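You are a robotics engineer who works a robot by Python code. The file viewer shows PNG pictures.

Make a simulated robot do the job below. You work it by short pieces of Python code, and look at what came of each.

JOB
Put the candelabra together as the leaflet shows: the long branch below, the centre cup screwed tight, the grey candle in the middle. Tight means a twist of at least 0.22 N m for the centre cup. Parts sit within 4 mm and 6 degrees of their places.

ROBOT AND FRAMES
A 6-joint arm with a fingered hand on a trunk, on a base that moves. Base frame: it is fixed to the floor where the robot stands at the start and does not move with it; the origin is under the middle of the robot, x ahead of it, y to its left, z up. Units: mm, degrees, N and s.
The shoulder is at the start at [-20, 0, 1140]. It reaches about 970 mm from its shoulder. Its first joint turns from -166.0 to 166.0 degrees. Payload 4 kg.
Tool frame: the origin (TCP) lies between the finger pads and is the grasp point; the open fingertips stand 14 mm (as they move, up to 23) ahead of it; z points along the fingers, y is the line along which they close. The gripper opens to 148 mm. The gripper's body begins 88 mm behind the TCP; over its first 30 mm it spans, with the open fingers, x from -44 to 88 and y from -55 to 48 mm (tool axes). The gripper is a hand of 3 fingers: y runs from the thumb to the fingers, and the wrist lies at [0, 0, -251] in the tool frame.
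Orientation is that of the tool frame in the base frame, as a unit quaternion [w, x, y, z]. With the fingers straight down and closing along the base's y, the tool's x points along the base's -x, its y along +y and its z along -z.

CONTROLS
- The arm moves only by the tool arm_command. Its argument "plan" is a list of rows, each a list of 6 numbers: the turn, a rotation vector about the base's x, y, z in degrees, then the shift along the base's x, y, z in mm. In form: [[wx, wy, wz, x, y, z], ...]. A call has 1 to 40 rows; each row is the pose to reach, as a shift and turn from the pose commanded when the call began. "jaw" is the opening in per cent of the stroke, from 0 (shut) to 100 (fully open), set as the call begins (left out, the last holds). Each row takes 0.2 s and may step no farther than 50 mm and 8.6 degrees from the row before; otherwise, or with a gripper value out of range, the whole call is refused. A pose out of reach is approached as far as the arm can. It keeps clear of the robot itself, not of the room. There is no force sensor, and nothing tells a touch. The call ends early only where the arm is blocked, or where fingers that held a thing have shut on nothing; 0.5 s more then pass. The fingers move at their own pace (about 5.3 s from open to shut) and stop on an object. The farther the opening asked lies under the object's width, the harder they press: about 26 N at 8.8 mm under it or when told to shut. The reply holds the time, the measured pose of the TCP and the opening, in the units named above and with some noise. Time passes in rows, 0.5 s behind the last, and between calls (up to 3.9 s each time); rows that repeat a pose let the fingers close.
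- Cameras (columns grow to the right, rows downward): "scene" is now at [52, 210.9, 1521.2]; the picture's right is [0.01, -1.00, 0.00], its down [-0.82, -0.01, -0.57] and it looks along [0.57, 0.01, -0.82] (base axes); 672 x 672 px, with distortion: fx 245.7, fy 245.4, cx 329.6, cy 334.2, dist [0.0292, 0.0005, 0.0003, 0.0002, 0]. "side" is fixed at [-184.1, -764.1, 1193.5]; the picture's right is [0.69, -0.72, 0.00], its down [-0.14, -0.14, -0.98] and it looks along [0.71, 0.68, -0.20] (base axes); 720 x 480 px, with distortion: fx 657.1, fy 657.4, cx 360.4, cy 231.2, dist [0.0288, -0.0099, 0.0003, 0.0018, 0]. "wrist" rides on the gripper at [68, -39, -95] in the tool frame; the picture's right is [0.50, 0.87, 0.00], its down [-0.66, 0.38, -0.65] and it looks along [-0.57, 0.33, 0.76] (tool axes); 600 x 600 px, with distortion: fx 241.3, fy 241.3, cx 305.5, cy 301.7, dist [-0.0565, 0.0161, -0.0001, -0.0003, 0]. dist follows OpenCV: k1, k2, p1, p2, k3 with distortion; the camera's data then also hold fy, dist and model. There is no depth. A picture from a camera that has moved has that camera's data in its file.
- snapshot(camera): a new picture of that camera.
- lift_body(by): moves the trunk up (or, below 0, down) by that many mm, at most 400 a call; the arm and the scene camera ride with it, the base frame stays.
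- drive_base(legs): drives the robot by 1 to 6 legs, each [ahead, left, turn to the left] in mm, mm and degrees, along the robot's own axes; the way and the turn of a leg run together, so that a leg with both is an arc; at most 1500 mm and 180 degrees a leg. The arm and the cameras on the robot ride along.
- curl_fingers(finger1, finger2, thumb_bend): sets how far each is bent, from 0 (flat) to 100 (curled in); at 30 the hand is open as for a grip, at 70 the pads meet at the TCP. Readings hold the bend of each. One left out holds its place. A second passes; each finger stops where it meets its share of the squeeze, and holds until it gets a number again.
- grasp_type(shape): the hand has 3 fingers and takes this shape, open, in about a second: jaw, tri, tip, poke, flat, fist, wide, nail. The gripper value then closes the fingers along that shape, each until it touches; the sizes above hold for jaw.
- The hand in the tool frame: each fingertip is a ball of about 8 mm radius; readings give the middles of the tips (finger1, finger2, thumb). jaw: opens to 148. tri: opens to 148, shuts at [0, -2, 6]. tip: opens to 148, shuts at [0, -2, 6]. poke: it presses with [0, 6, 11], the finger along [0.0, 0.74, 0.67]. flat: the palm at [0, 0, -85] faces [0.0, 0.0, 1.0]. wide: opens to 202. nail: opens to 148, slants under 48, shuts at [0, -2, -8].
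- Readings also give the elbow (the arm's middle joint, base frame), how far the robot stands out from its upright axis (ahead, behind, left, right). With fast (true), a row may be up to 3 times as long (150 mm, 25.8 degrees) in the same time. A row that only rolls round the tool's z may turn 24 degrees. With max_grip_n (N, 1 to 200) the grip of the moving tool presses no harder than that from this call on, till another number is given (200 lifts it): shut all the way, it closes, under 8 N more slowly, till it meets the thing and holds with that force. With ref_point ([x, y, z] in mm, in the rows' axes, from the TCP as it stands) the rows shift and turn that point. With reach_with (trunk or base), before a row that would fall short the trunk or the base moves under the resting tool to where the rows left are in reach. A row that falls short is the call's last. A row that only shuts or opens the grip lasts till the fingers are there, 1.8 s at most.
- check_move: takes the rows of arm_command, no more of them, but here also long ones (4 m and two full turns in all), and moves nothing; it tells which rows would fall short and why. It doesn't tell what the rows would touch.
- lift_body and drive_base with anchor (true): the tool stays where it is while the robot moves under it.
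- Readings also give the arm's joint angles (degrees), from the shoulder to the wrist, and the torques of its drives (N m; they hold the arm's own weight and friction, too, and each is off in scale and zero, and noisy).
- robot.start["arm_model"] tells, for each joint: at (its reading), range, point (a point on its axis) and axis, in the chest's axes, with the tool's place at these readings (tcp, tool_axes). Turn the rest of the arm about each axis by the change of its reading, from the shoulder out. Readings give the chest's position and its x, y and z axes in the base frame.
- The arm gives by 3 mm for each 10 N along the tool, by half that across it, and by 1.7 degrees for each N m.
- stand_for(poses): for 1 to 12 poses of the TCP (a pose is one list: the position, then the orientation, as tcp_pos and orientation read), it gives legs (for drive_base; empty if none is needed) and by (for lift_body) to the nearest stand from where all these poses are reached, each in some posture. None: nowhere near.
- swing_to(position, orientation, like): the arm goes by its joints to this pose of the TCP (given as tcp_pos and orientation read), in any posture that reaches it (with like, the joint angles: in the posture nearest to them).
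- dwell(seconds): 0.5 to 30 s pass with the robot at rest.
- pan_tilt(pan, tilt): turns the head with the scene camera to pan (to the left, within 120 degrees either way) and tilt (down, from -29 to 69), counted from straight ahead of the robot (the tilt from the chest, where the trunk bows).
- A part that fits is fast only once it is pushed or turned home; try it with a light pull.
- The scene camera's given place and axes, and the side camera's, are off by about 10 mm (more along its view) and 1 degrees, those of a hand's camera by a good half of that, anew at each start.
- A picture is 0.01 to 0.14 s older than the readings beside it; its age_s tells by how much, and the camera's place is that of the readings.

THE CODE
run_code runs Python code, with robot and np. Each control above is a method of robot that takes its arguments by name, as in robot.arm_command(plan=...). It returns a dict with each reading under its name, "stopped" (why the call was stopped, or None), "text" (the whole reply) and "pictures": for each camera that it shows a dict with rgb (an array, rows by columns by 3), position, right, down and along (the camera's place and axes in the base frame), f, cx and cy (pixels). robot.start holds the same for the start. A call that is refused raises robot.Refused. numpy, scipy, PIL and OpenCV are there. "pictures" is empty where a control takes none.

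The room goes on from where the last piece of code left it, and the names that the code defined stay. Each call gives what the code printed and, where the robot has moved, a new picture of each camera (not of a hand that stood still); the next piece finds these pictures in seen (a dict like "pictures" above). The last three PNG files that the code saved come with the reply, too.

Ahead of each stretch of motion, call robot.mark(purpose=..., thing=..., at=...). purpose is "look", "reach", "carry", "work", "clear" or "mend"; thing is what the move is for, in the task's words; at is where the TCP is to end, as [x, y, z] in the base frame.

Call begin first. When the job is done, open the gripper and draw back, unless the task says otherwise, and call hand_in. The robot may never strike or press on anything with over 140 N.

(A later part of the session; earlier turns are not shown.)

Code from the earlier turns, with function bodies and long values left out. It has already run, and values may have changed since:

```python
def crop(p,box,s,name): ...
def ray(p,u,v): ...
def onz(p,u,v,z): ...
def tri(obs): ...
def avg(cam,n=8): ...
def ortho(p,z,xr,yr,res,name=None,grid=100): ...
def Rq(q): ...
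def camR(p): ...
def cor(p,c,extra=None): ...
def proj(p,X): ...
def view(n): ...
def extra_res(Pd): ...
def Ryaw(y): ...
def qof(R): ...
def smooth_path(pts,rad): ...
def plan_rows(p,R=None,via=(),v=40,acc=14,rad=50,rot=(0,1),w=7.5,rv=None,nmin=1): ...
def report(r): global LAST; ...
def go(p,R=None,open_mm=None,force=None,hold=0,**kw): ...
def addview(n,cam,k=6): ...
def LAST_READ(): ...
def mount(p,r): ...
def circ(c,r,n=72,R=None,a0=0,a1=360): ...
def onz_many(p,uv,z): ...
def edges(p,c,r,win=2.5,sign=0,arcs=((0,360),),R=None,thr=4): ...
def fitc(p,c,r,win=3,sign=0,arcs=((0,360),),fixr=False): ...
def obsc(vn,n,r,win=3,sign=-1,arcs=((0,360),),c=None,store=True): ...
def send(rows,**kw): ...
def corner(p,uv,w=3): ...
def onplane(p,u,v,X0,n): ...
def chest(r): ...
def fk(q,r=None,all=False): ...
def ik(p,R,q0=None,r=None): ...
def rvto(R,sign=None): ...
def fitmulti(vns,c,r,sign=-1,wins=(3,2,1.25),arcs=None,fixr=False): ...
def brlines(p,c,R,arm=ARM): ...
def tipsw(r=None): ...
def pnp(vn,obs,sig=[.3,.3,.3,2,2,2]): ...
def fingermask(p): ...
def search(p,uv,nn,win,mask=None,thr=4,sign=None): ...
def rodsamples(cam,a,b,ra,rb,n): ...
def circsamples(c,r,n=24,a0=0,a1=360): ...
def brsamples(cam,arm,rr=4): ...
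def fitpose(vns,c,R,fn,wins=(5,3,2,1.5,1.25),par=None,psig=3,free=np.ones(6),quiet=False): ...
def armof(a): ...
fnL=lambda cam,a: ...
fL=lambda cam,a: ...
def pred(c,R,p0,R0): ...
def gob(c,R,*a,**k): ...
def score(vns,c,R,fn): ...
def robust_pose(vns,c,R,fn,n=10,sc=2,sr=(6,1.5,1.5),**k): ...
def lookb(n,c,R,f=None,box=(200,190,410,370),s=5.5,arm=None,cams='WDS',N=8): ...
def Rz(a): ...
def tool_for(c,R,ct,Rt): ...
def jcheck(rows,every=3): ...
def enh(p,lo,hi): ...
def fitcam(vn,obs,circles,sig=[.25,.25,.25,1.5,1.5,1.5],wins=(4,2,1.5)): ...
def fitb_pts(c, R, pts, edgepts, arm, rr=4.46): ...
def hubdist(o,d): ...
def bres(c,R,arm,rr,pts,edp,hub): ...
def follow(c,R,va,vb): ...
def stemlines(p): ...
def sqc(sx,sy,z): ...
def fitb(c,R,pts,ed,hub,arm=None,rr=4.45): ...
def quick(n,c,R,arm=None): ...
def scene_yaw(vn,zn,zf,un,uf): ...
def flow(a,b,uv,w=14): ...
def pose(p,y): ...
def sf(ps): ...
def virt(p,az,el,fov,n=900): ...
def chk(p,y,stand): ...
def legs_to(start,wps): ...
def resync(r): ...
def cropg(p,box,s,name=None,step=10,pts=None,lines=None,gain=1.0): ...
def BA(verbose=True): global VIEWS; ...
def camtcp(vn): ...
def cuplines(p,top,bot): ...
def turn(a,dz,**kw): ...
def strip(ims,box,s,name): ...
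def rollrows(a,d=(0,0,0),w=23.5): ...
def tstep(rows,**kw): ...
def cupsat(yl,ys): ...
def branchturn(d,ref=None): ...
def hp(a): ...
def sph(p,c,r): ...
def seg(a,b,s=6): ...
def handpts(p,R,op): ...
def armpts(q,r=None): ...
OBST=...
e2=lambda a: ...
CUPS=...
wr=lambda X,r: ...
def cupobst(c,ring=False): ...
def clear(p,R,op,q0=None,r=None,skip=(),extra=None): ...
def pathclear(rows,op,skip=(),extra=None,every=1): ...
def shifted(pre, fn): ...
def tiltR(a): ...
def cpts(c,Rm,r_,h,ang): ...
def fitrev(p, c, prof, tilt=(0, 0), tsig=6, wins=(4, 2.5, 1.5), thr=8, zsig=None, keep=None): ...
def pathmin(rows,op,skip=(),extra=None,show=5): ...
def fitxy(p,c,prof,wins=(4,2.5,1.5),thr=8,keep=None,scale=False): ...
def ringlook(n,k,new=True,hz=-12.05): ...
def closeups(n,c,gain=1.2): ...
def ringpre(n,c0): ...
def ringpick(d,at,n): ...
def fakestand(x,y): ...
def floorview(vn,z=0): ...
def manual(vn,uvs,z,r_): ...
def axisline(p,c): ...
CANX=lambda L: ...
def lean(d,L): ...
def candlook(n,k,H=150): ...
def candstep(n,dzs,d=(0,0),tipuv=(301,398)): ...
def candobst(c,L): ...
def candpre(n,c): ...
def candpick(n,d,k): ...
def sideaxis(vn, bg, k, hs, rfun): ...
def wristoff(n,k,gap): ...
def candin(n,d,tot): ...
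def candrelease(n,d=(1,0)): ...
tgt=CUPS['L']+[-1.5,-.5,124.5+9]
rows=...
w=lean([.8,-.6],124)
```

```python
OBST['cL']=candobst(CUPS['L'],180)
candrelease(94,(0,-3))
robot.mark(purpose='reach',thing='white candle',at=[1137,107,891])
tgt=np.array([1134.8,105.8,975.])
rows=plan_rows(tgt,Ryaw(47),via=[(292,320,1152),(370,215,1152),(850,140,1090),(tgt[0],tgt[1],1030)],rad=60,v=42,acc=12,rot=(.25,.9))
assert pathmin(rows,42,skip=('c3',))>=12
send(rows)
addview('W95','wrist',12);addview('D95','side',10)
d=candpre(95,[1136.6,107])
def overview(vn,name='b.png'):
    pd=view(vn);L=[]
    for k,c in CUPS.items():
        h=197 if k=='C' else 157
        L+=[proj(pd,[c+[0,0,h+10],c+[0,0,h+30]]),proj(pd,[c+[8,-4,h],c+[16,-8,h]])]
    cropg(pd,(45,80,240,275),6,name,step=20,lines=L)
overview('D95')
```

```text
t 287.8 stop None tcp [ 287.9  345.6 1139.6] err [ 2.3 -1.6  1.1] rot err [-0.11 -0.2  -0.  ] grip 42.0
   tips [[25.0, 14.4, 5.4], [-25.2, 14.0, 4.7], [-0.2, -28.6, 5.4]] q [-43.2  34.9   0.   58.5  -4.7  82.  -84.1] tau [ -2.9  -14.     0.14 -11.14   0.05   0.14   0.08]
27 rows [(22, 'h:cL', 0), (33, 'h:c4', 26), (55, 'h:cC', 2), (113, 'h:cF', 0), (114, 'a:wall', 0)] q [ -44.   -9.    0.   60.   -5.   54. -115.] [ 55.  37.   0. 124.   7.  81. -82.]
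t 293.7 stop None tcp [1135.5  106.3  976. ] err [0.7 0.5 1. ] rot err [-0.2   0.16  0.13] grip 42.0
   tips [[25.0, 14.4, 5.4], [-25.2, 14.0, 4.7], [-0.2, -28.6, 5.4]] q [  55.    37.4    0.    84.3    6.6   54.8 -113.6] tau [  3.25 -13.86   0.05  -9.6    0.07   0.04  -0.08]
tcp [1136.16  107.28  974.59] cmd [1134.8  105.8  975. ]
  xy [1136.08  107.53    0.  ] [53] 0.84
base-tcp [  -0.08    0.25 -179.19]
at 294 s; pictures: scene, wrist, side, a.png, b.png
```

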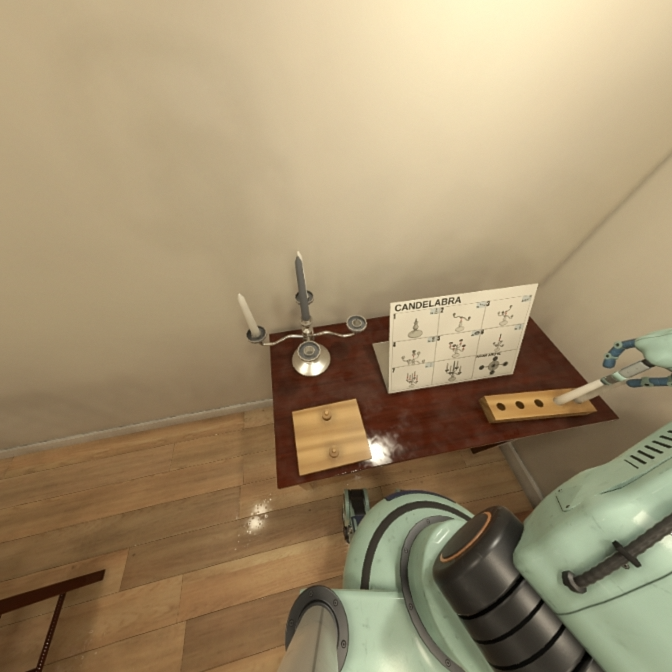

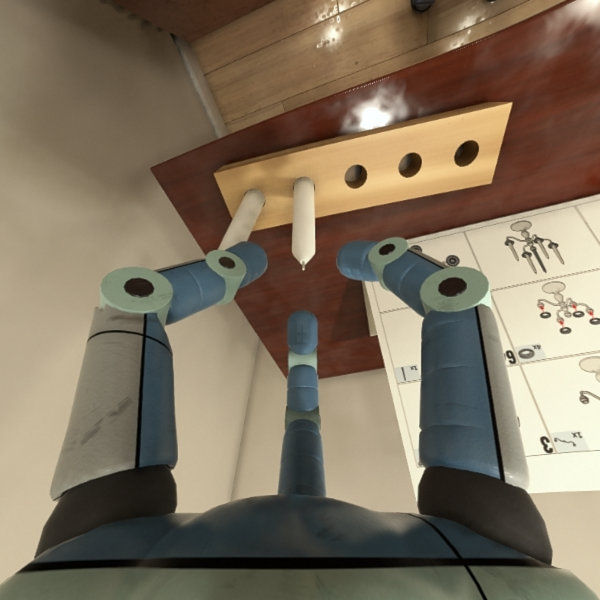

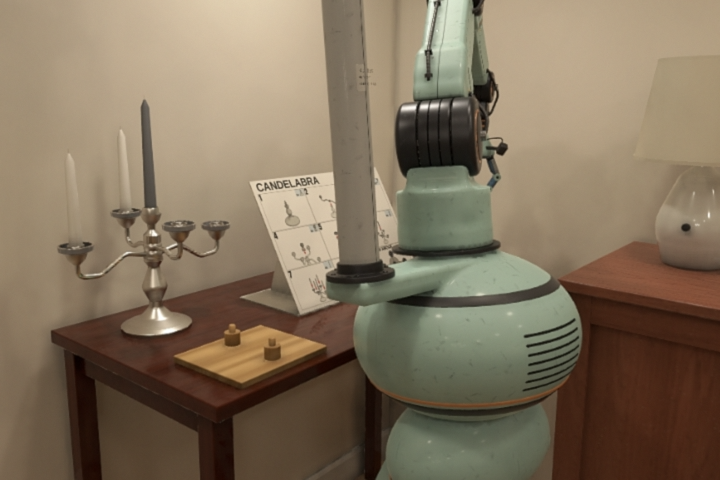

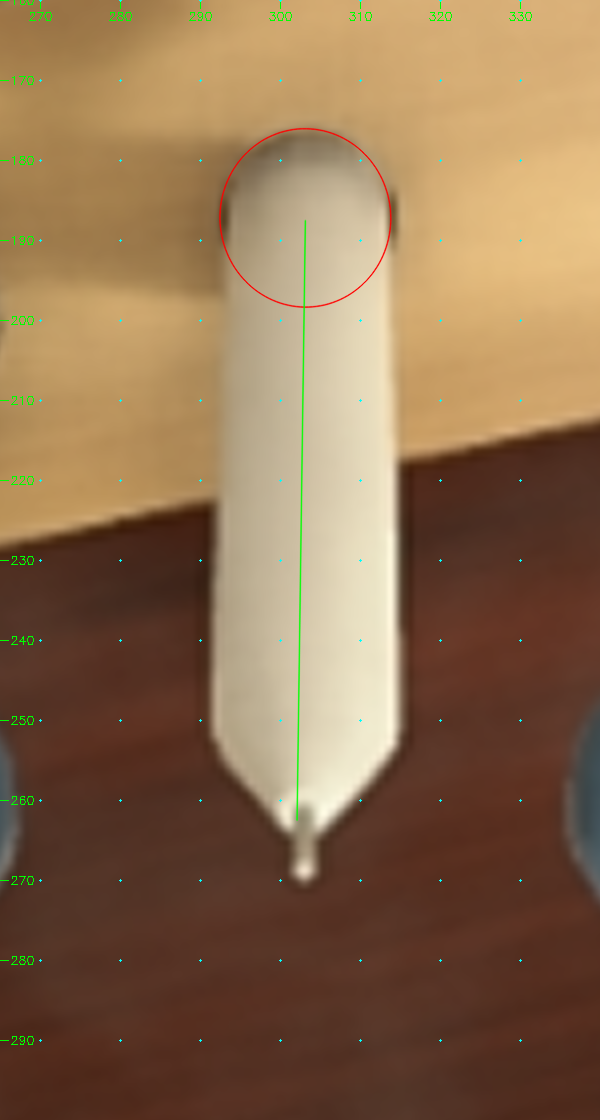

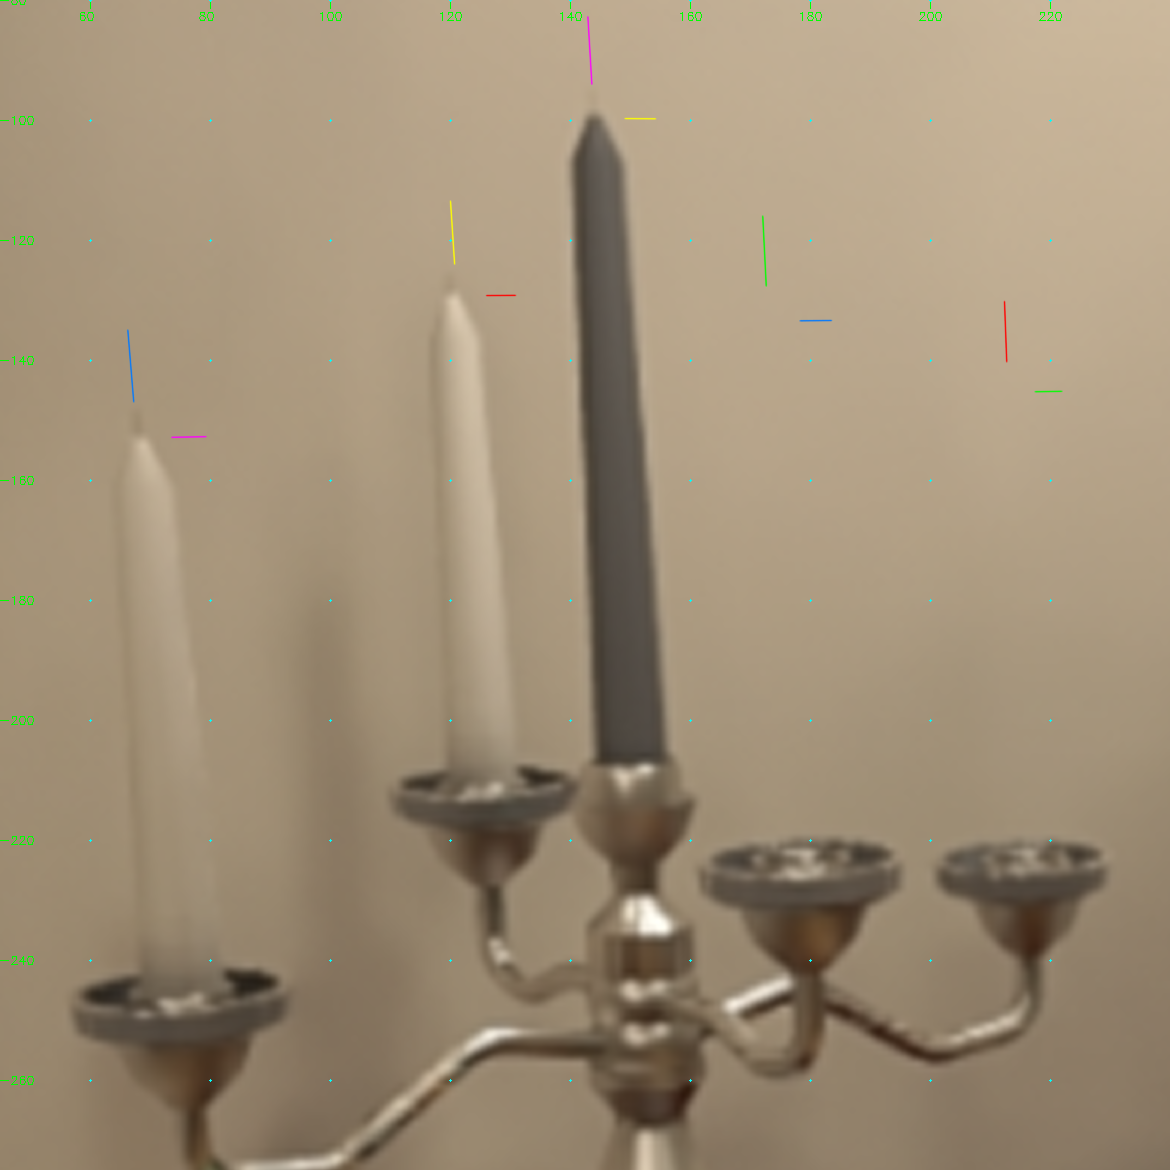

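```python
candpick(96,(-.3,-.5),'R')
assert 10<LAST['grip_width']<18
del OBST['c3']
tgt=CUPS['R']+[-.5,-1,124.5+8]
rows=plan_rows(tgt,Ryaw(120),via=[(1125,107,1000),(690,205,1125),(tgt[0],tgt[1]-25,1125),(tgt[0],tgt[1],1105)],rad=60,v=38,acc=9,rot=(.1,.8))
assert pathmin(rows,16,skip=('cupR',),extra=CANX(124),show=8)>=18
send(rows)
candlook(98,'R');sideaxis('D98','D79','R',(20,40,65,90),lambda h:10.6-(h-9)*.019);d=wristoff(98,'R',9.5)
strip([view('W96'),view('W97'),view('W98')],(255,165,350,430),3,'c.png')
```

```text
t 295.3 stop None tcp [1136.1  105.5  890.3] err [1.6 0.2 0.3] rot err [-0.2   0.16  0.13] grip 42.0
   tips [[25.0, 14.4, 5.4], [-25.2, 14.0, 4.7], [-0.2, -28.6, 5.4]] q [  54.3   44.9    0.    86.     7.5   45.7 -114.3] tau [  3.64 -15.04   0.36  -8.4    0.11   0.04  -0.05]
t 297.2 stop None tcp [1136.1  105.3  890.1] err [ 1.6 -0.   0.1] rot err [-0.2   0.16  0.13] grip 13.2
   tips [[12.3, 6.8, 5.5], [-13.5, 7.8, 5.1], [0.0, -10.6, 4.7]] q [  54.3   44.8    0.    86.     7.5   45.6 -114.3] tau [  2.9  -15.15   0.18  -8.82   0.13   0.07   0.03]
t 299.1 stop None tcp [1134.6  106.1  939.8] err [0.1 0.8 1.8] rot err [-0.15  0.06  0.13] grip 13.2
   tips [[12.3, 6.8, 5.5], [-13.5, 7.8, 5.1], [0.0, -10.6, 4.7]] q [  54.8   40.2    0.    85.7    7.    50.5 -114. ] tau [  2.65 -14.19  -0.09  -9.86   0.06   0.13   0.05]
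in hand [[-0.48 -0.19]] rack [[-0.1   0.  ]
 [-0.07  0.02]]
24 rows [(28, 'h:c4', 0), (34, 'x:stem', 23), (38, 'x:c4', 0), (53, 'x:leaf', 18), (76, 'h:leaf', 23), (78, 'h:cC', 20), (98, 'h:cF', 22), (113, 'x:cupC', 21)] q [ -14.   -3.    0.   86.   -2.   51. -123.] [  55.   40.    0.  118.    7.   66. -111.]
t 304.3 stop None tcp [ 574.7  353.6 1080.6] err [1.7 2.6 1.1] rot err [-0.26  0.02  0.1 ] grip 12.9
   tips [[12.3, 6.8, 5.5], [-13.5, 7.8, 5.1], [0.0, -10.6, 4.7]] q [ -14.1   19.6    0.    91.7   -1.8   62.4 -112.9] tau [ -1.23 -11.89  -0.02 -10.54   0.07   0.01   0.03]
tcp [ 575.08  351.72 1080.45]
side offsets {20: 0.1, 40: 0.25, 65: -0.2, 90: -0.45} dir [ 0.83 -0.56  0.  ]
  xy [574.43 353.9    0.  ] [99] 0.55
  xy [574.61 351.3    0.  ] [52] 0.62
ring [574.43 353.9  947.  ] foot [574.61 351.3  956.5 ] cup-foot [-0.18  2.6  -9.5 ]
at 304 s; pictures: scene, wrist, side, b.png, a.png, c.png
```

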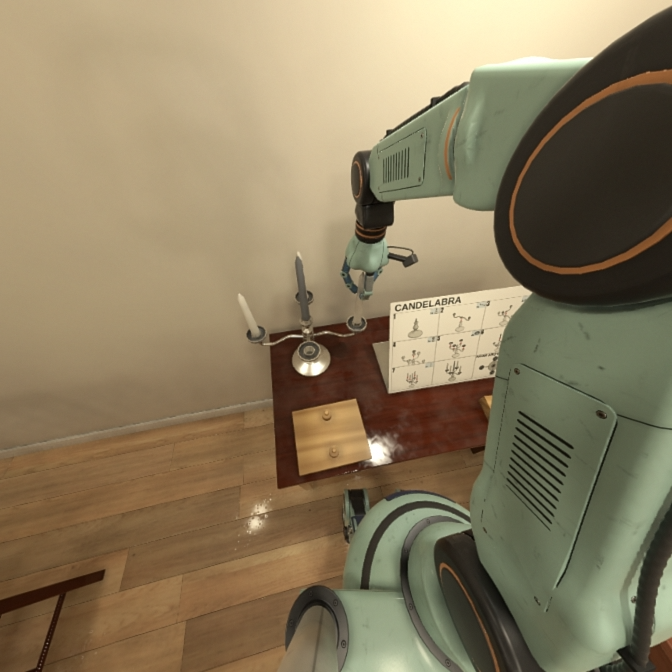

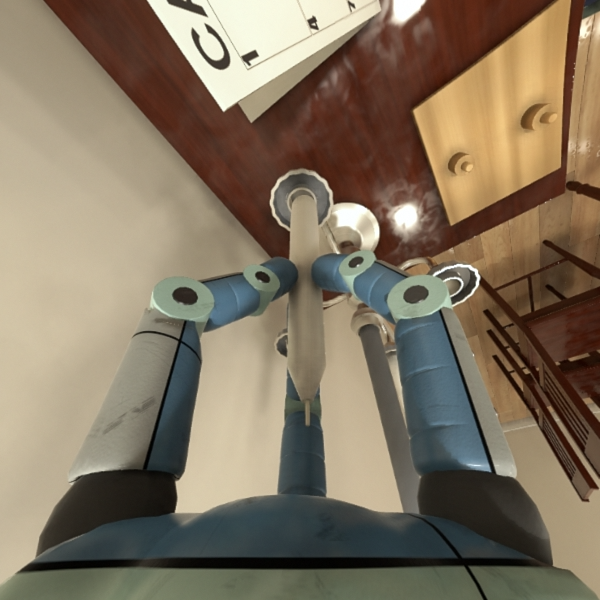

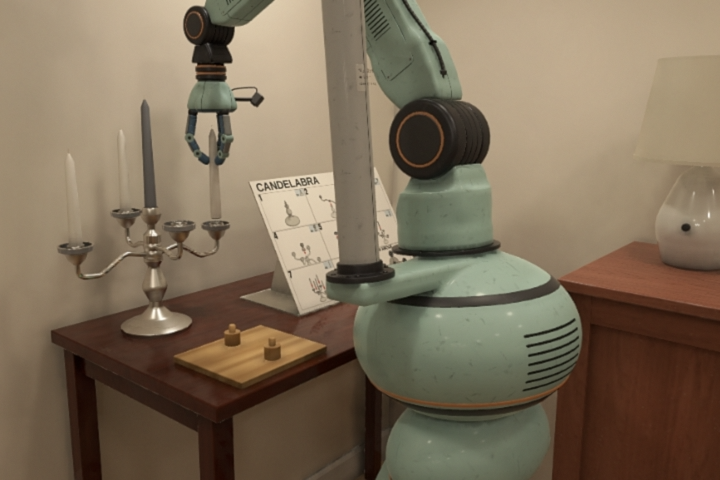

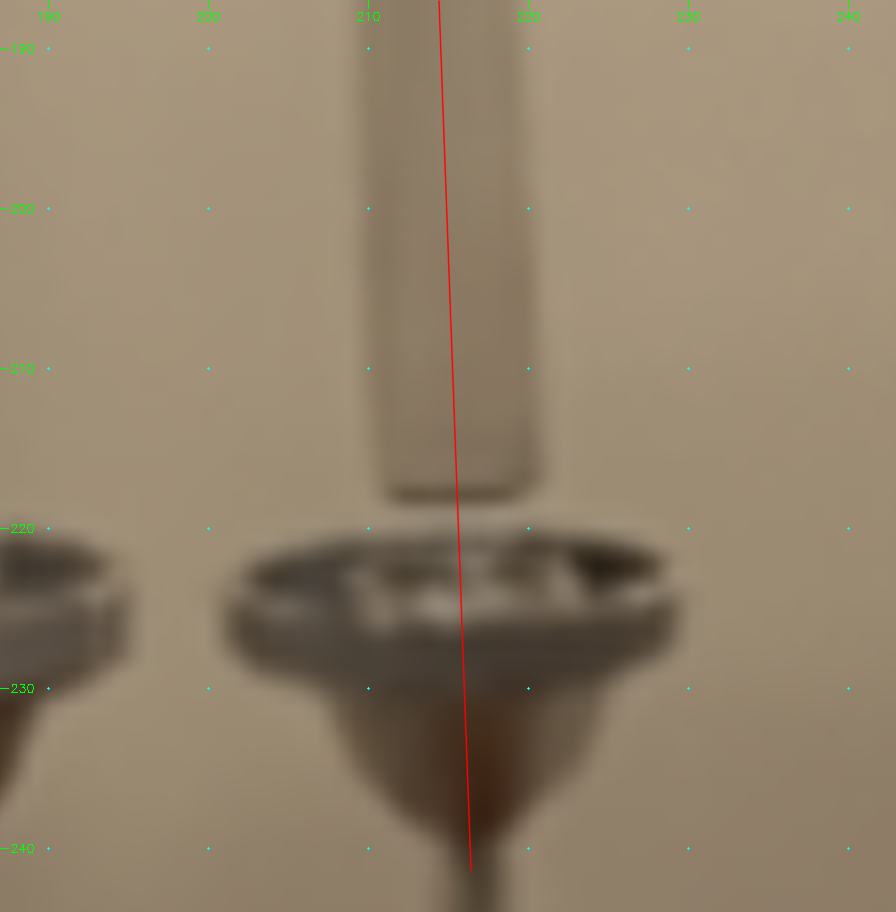

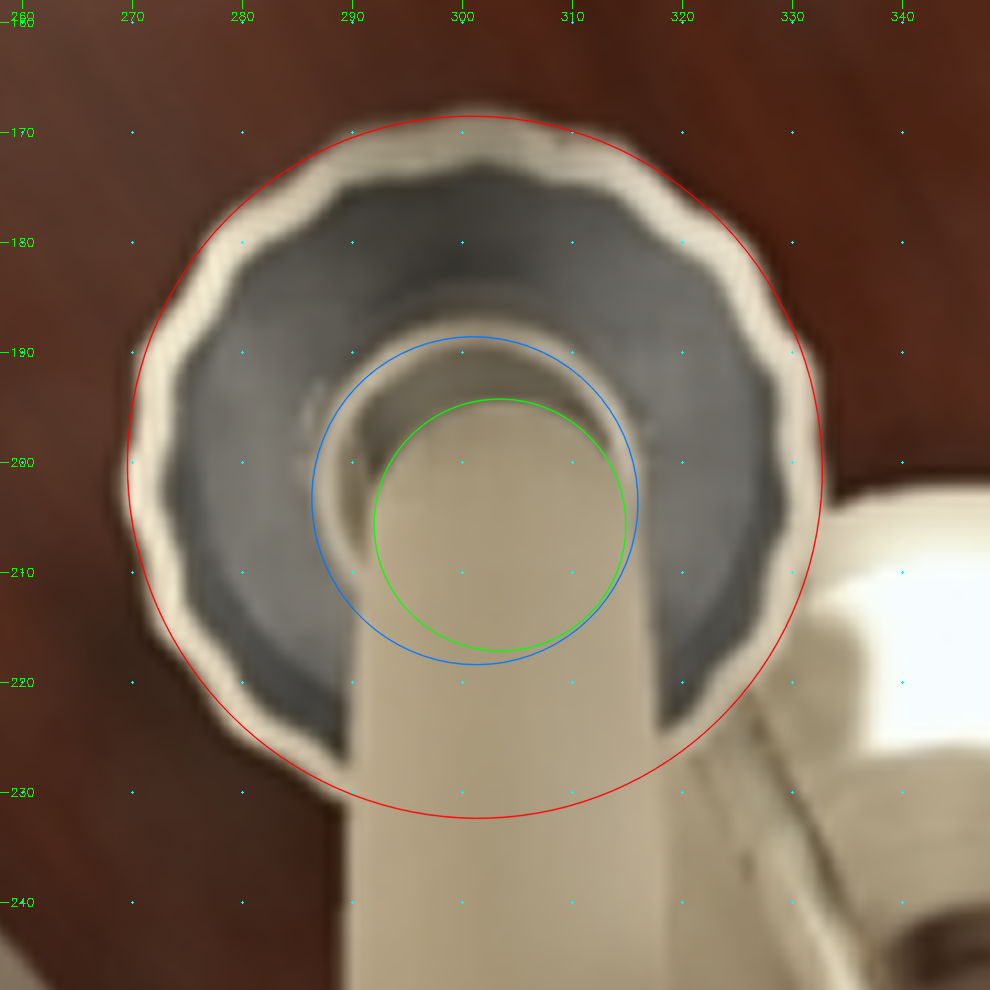

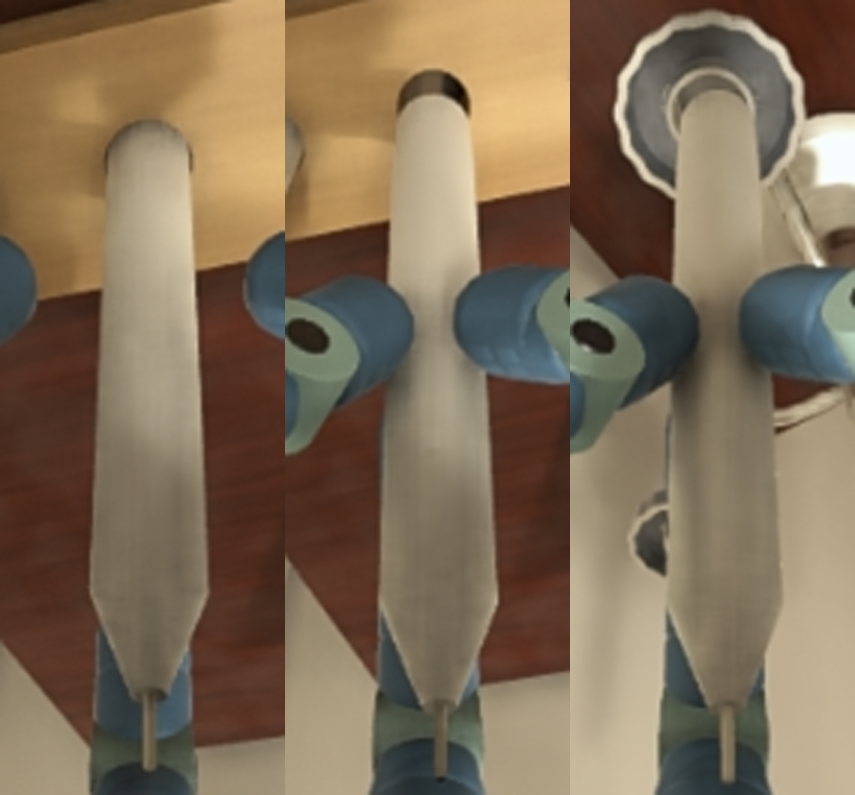

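```python
send([[0,0,0,.4,.9,-2],[0,0,0,.8,1.7,-5],[0,0,0,.8,1.7,-7]])
candlook(99,'R');sideaxis('D99','D79','R',(15,35,60,85),lambda h:10.6-(h-3)*.019);d=wristoff(99,'R',3)
```

```text
t 305.1 stop None tcp [ 574.8  353.9 1074. ] err [1.  1.2 1.5] rot err [-0.26  0.02  0.1 ] grip 12.9
   tips [[12.3, 6.8, 5.5], [-13.5, 7.8, 5.1], [0.0, -10.6, 4.7]] q [ -14.    20.2    0.    92.    -1.9   61.5 -113. ] tau [ -0.93 -11.51   0.22 -10.89   0.     0.1    0.  ]
tcp [ 574.78  352.82 1073.35]
side offsets {15: -0.45, 35: -0.2, 60: -0.6, 85: -0.75} dir [ 0.83 -0.56  0.  ]
  xy [573.64 353.84   0.  ] [99] 0.56
  xy [576.75 351.56   0.  ] [67] 1.12
ring [573.64 353.84 947.  ] foot [576.75 351.56 950.  ] cup-foot [-3.11  2.28 -3.  ]
at 305 s; pictures: scene, wrist, side, b.png, a.png
```

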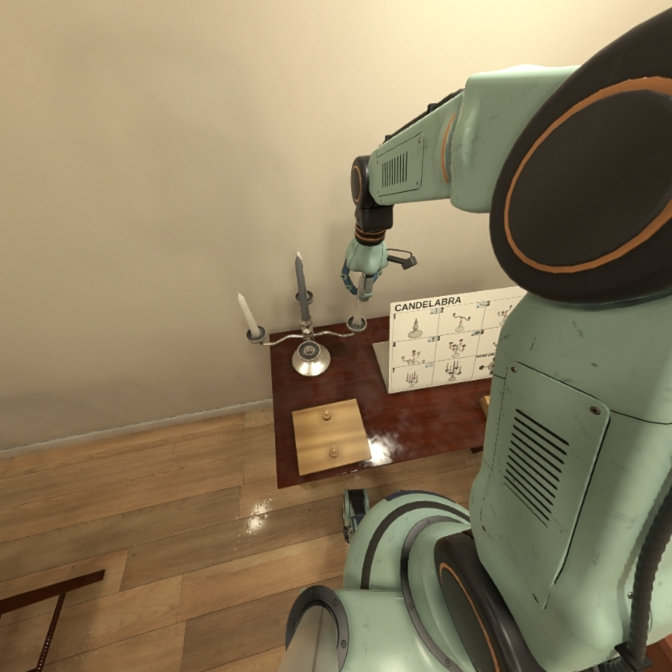

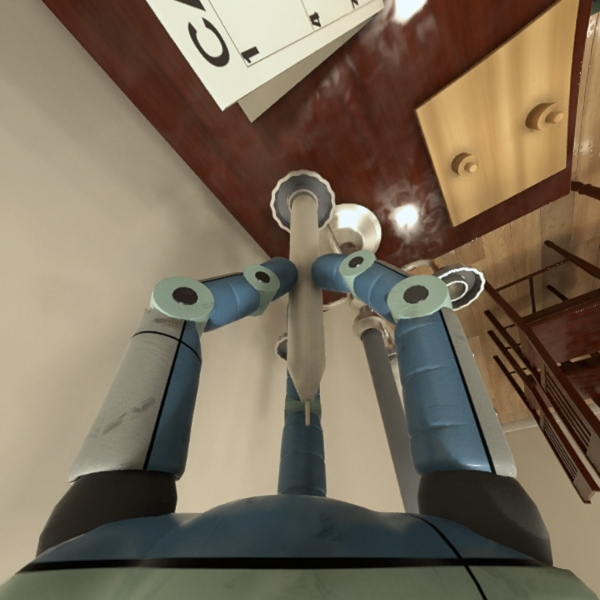

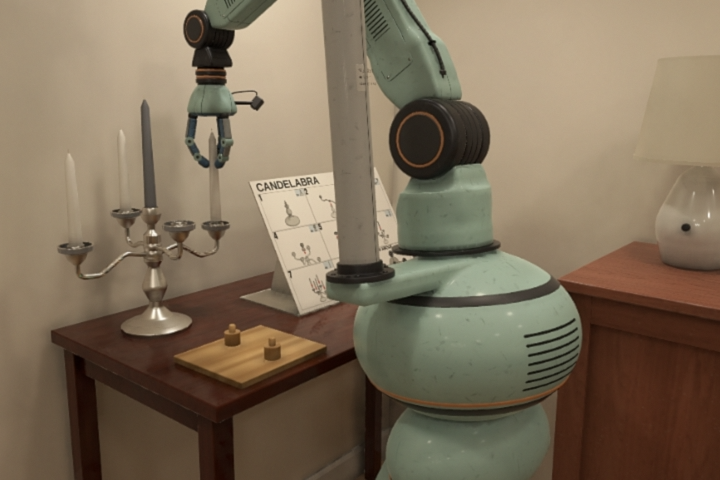

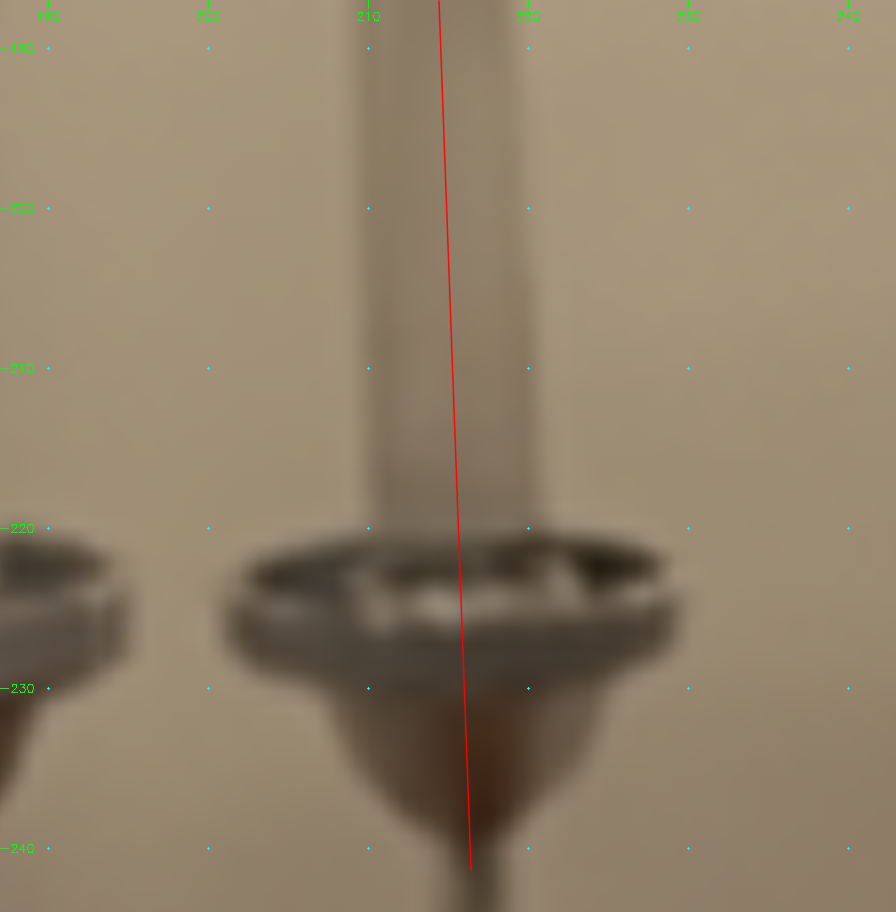

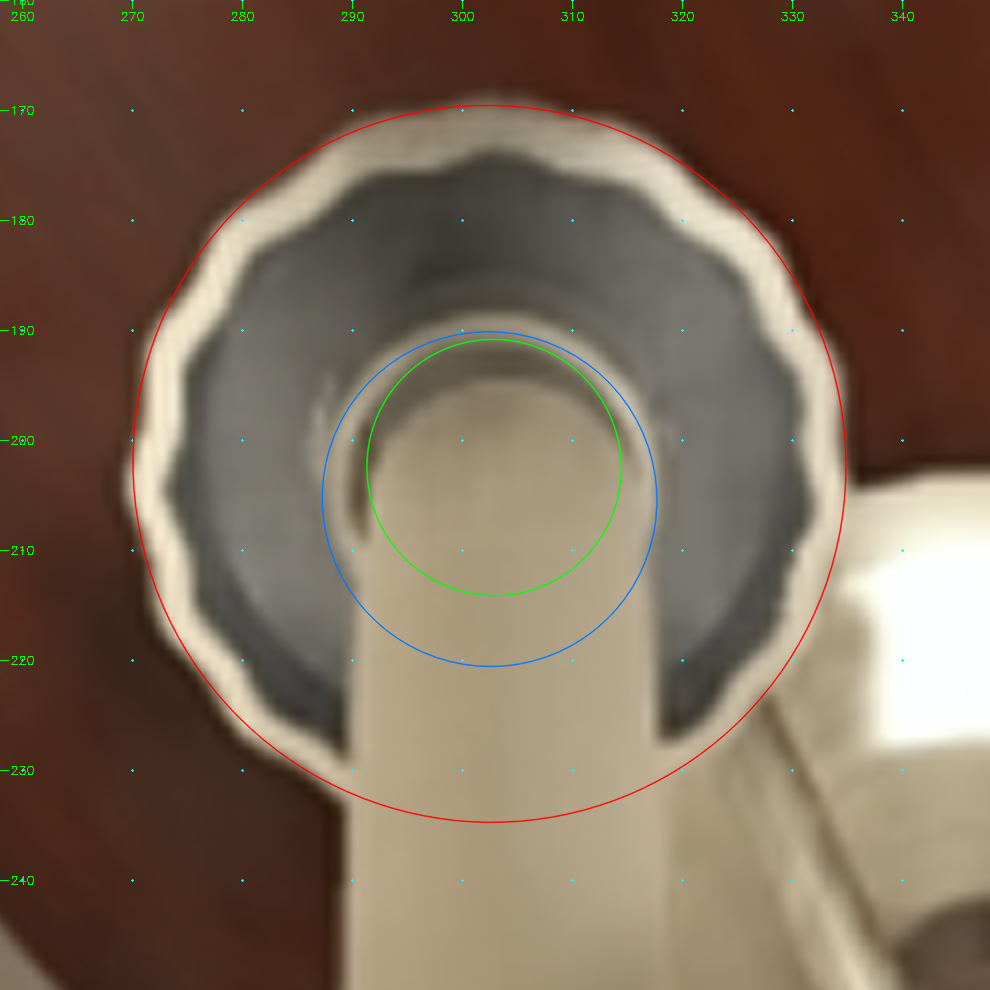

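```python
candin(100,(.7,0),26.3)
```

```text
t 306.4 stop None tcp [ 575.4  353.5 1059.4] err [ 0.9  0.8 -0.1] rot err [-0.26  0.02  0.1 ] grip 13.2
   tips [[12.3, 6.8, 5.5], [-13.5, 7.8, 5.1], [0.0, -10.6, 4.7]] q [ -14.    21.     0.    93.1   -1.9   59.6 -113. ] tau [ -0.68 -11.75   0.15  -9.64   0.07   0.05   0.01]
tcp [ 574.58  352.52 1060.15] in hand [[0.87 0.8 ]] side tip/palm [[0.20000000298023224, 6.849999904632568], [0.3499999940395355, 7.059999942779541]] cups [[-0.0, 0.0], [0.06, 0.02], [-0.02, 0.0]]
t 307.5 stop None tcp [ 575.5  353.1 1047.2] err [1.  0.4 1. ] rot err [-0.2   0.11  0.1 ] grip 13.6
   tips [[12.2, 6.8, 4.6], [-13.5, 7.8, 5.1], [0.0, -10.6, 4.7]] q [ -13.9   21.9    0.    94.    -1.9   57.8 -113. ] tau [ -0.59 -10.64   0.25  -8.43   0.21   0.13  -0.05]
tcp [ 575.72  353.21 1047.8 ] in hand [[-1.06  0.11]] side tip/palm [[0.3700000047683716, 6.019999980926514], [0.33000001311302185, 6.579999923706055]] cups [[0.01, -0.02], [-0.02, 0.08], [0.0, 0.06]]
at 308 s; pictures: scene, wrist, side, b.png, a.png
```

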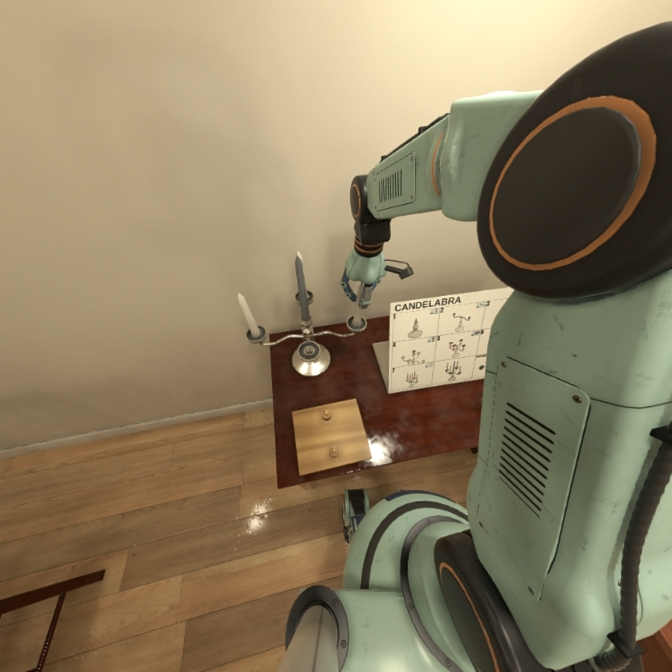

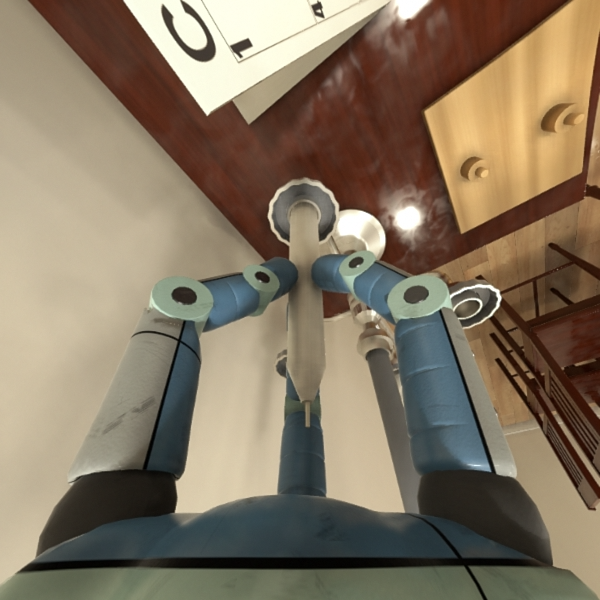

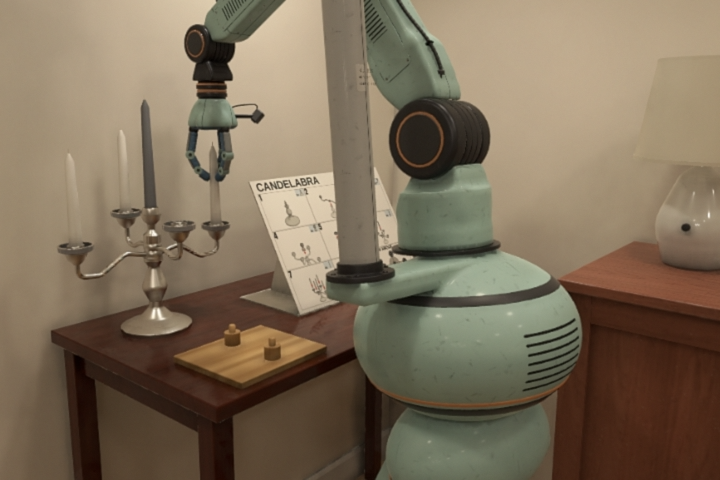

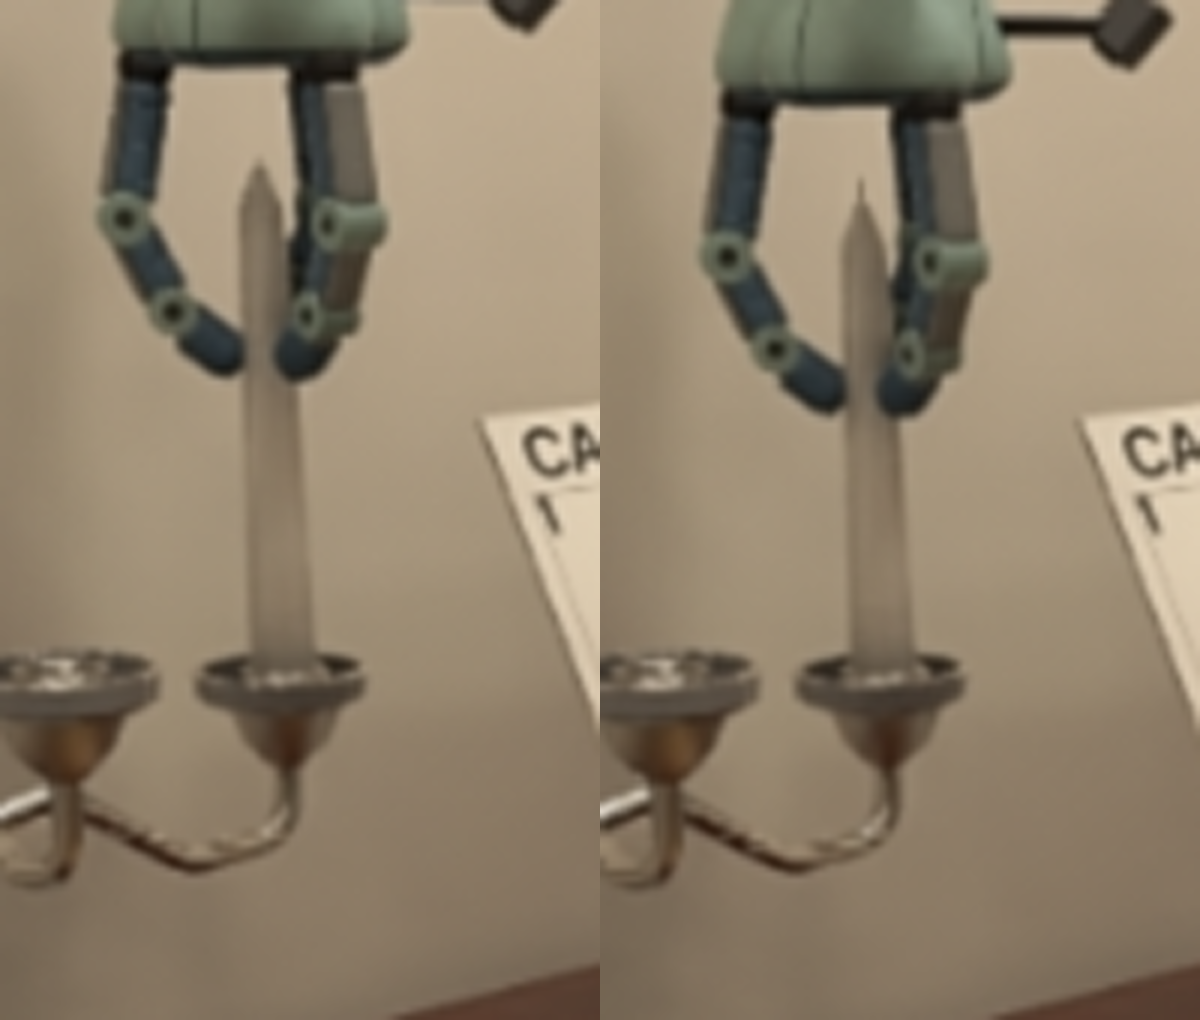

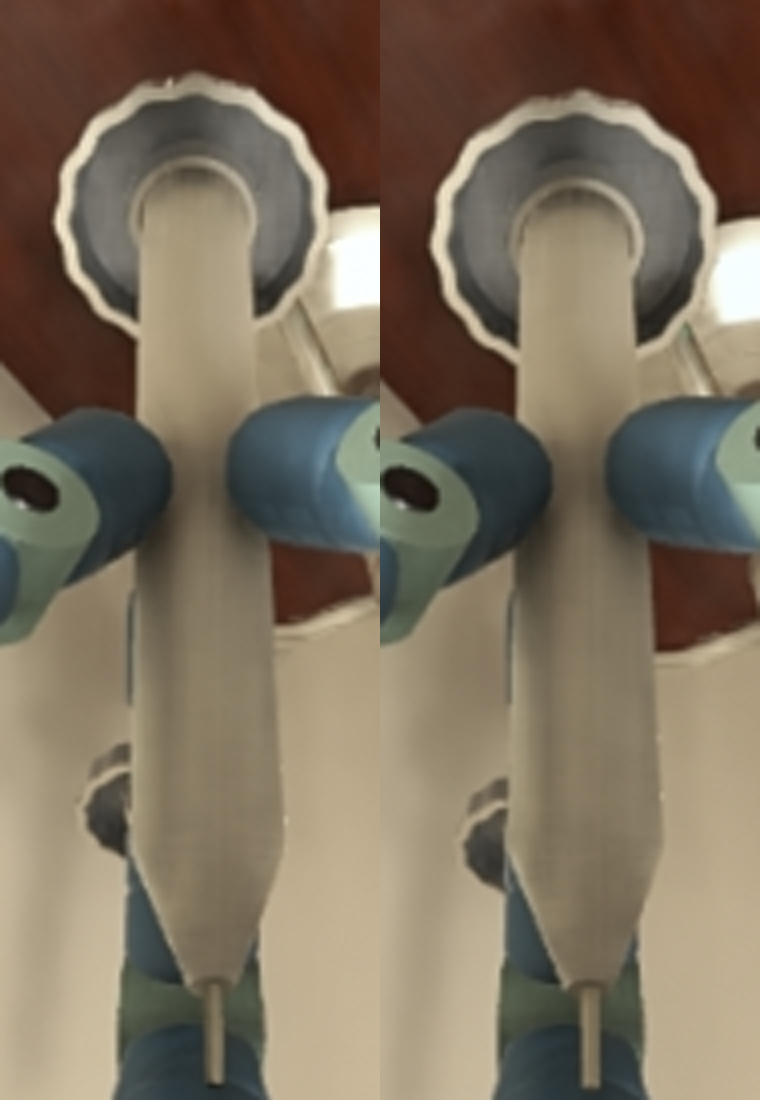

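```python
OBST['cR']=candobst(CUPS['R'],180)
candrelease(102,(1,-2))
robot.mark(purpose='reach',thing='white candle',at=[1192,106,891])
tgt=np.array([1190.6,104.6,975.])
rows=plan_rows(tgt,Ryaw(59),via=[(610,335,1153),(950,190,1095),(tgt[0],tgt[1],1030)],rad=60,v=42,acc=12,rot=(.12,.9))
assert pathmin(rows,42,skip=('c4',))>=12
send(rows)
addview('W103','wrist',12);addview('D103','side',10)
d=candpre(103,[1192.4,106]);overview('D103')
```

```text
t 310.4 stop None tcp [ 577.5  349.5 1138.8] err [ 2.  -1.2  0.6] rot err [-0.1   0.06  0.1 ] grip 42.4
   tips [[23.8, 13.7, 6.2], [-24.9, 13.6, 6.6], [-0.7, -28.2, 6.0]] q [ -14.    16.4    0.    86.7   -1.7   70.5 -113.3] tau [ -0.23 -10.49   0.24 -11.     0.11   0.15  -0.04]
21 rows [(16, 'h:cR', 1), (85, 'h:cC', 0), (103, 'h:leaf', 4), (115, 'h:cF', 0), (127, 'a:wall', 0)] q [ -13.    8.    0.   70.   -2.   61. -130.] [  58.   45.    0.  103.    6.   71. -114.]
t 314.9 stop None tcp [1190.3  105.2  975.8] err [-0.3  0.6  0.8] rot err [-0.24 -0.27 -0.18] grip 42.4
   tips [[23.8, 13.7, 6.2], [-24.9, 13.6, 6.6], [-0.7, -28.2, 6.0]] q [  57.4   44.8    0.    70.5    6.1   61.3 -126.8] tau [  2.44 -15.99  -0.07  -9.54  -0.05   0.03   0.03]
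tcp [1191.82  105.84  974.58] cmd [1190.6  104.6  975. ]
  xy [1191.86  106.36    0.  ] [56] 0.56
base-tcp [   0.04    0.52 -179.18]
at 315 s; pictures: scene, wrist, side, a.png, b.png
```

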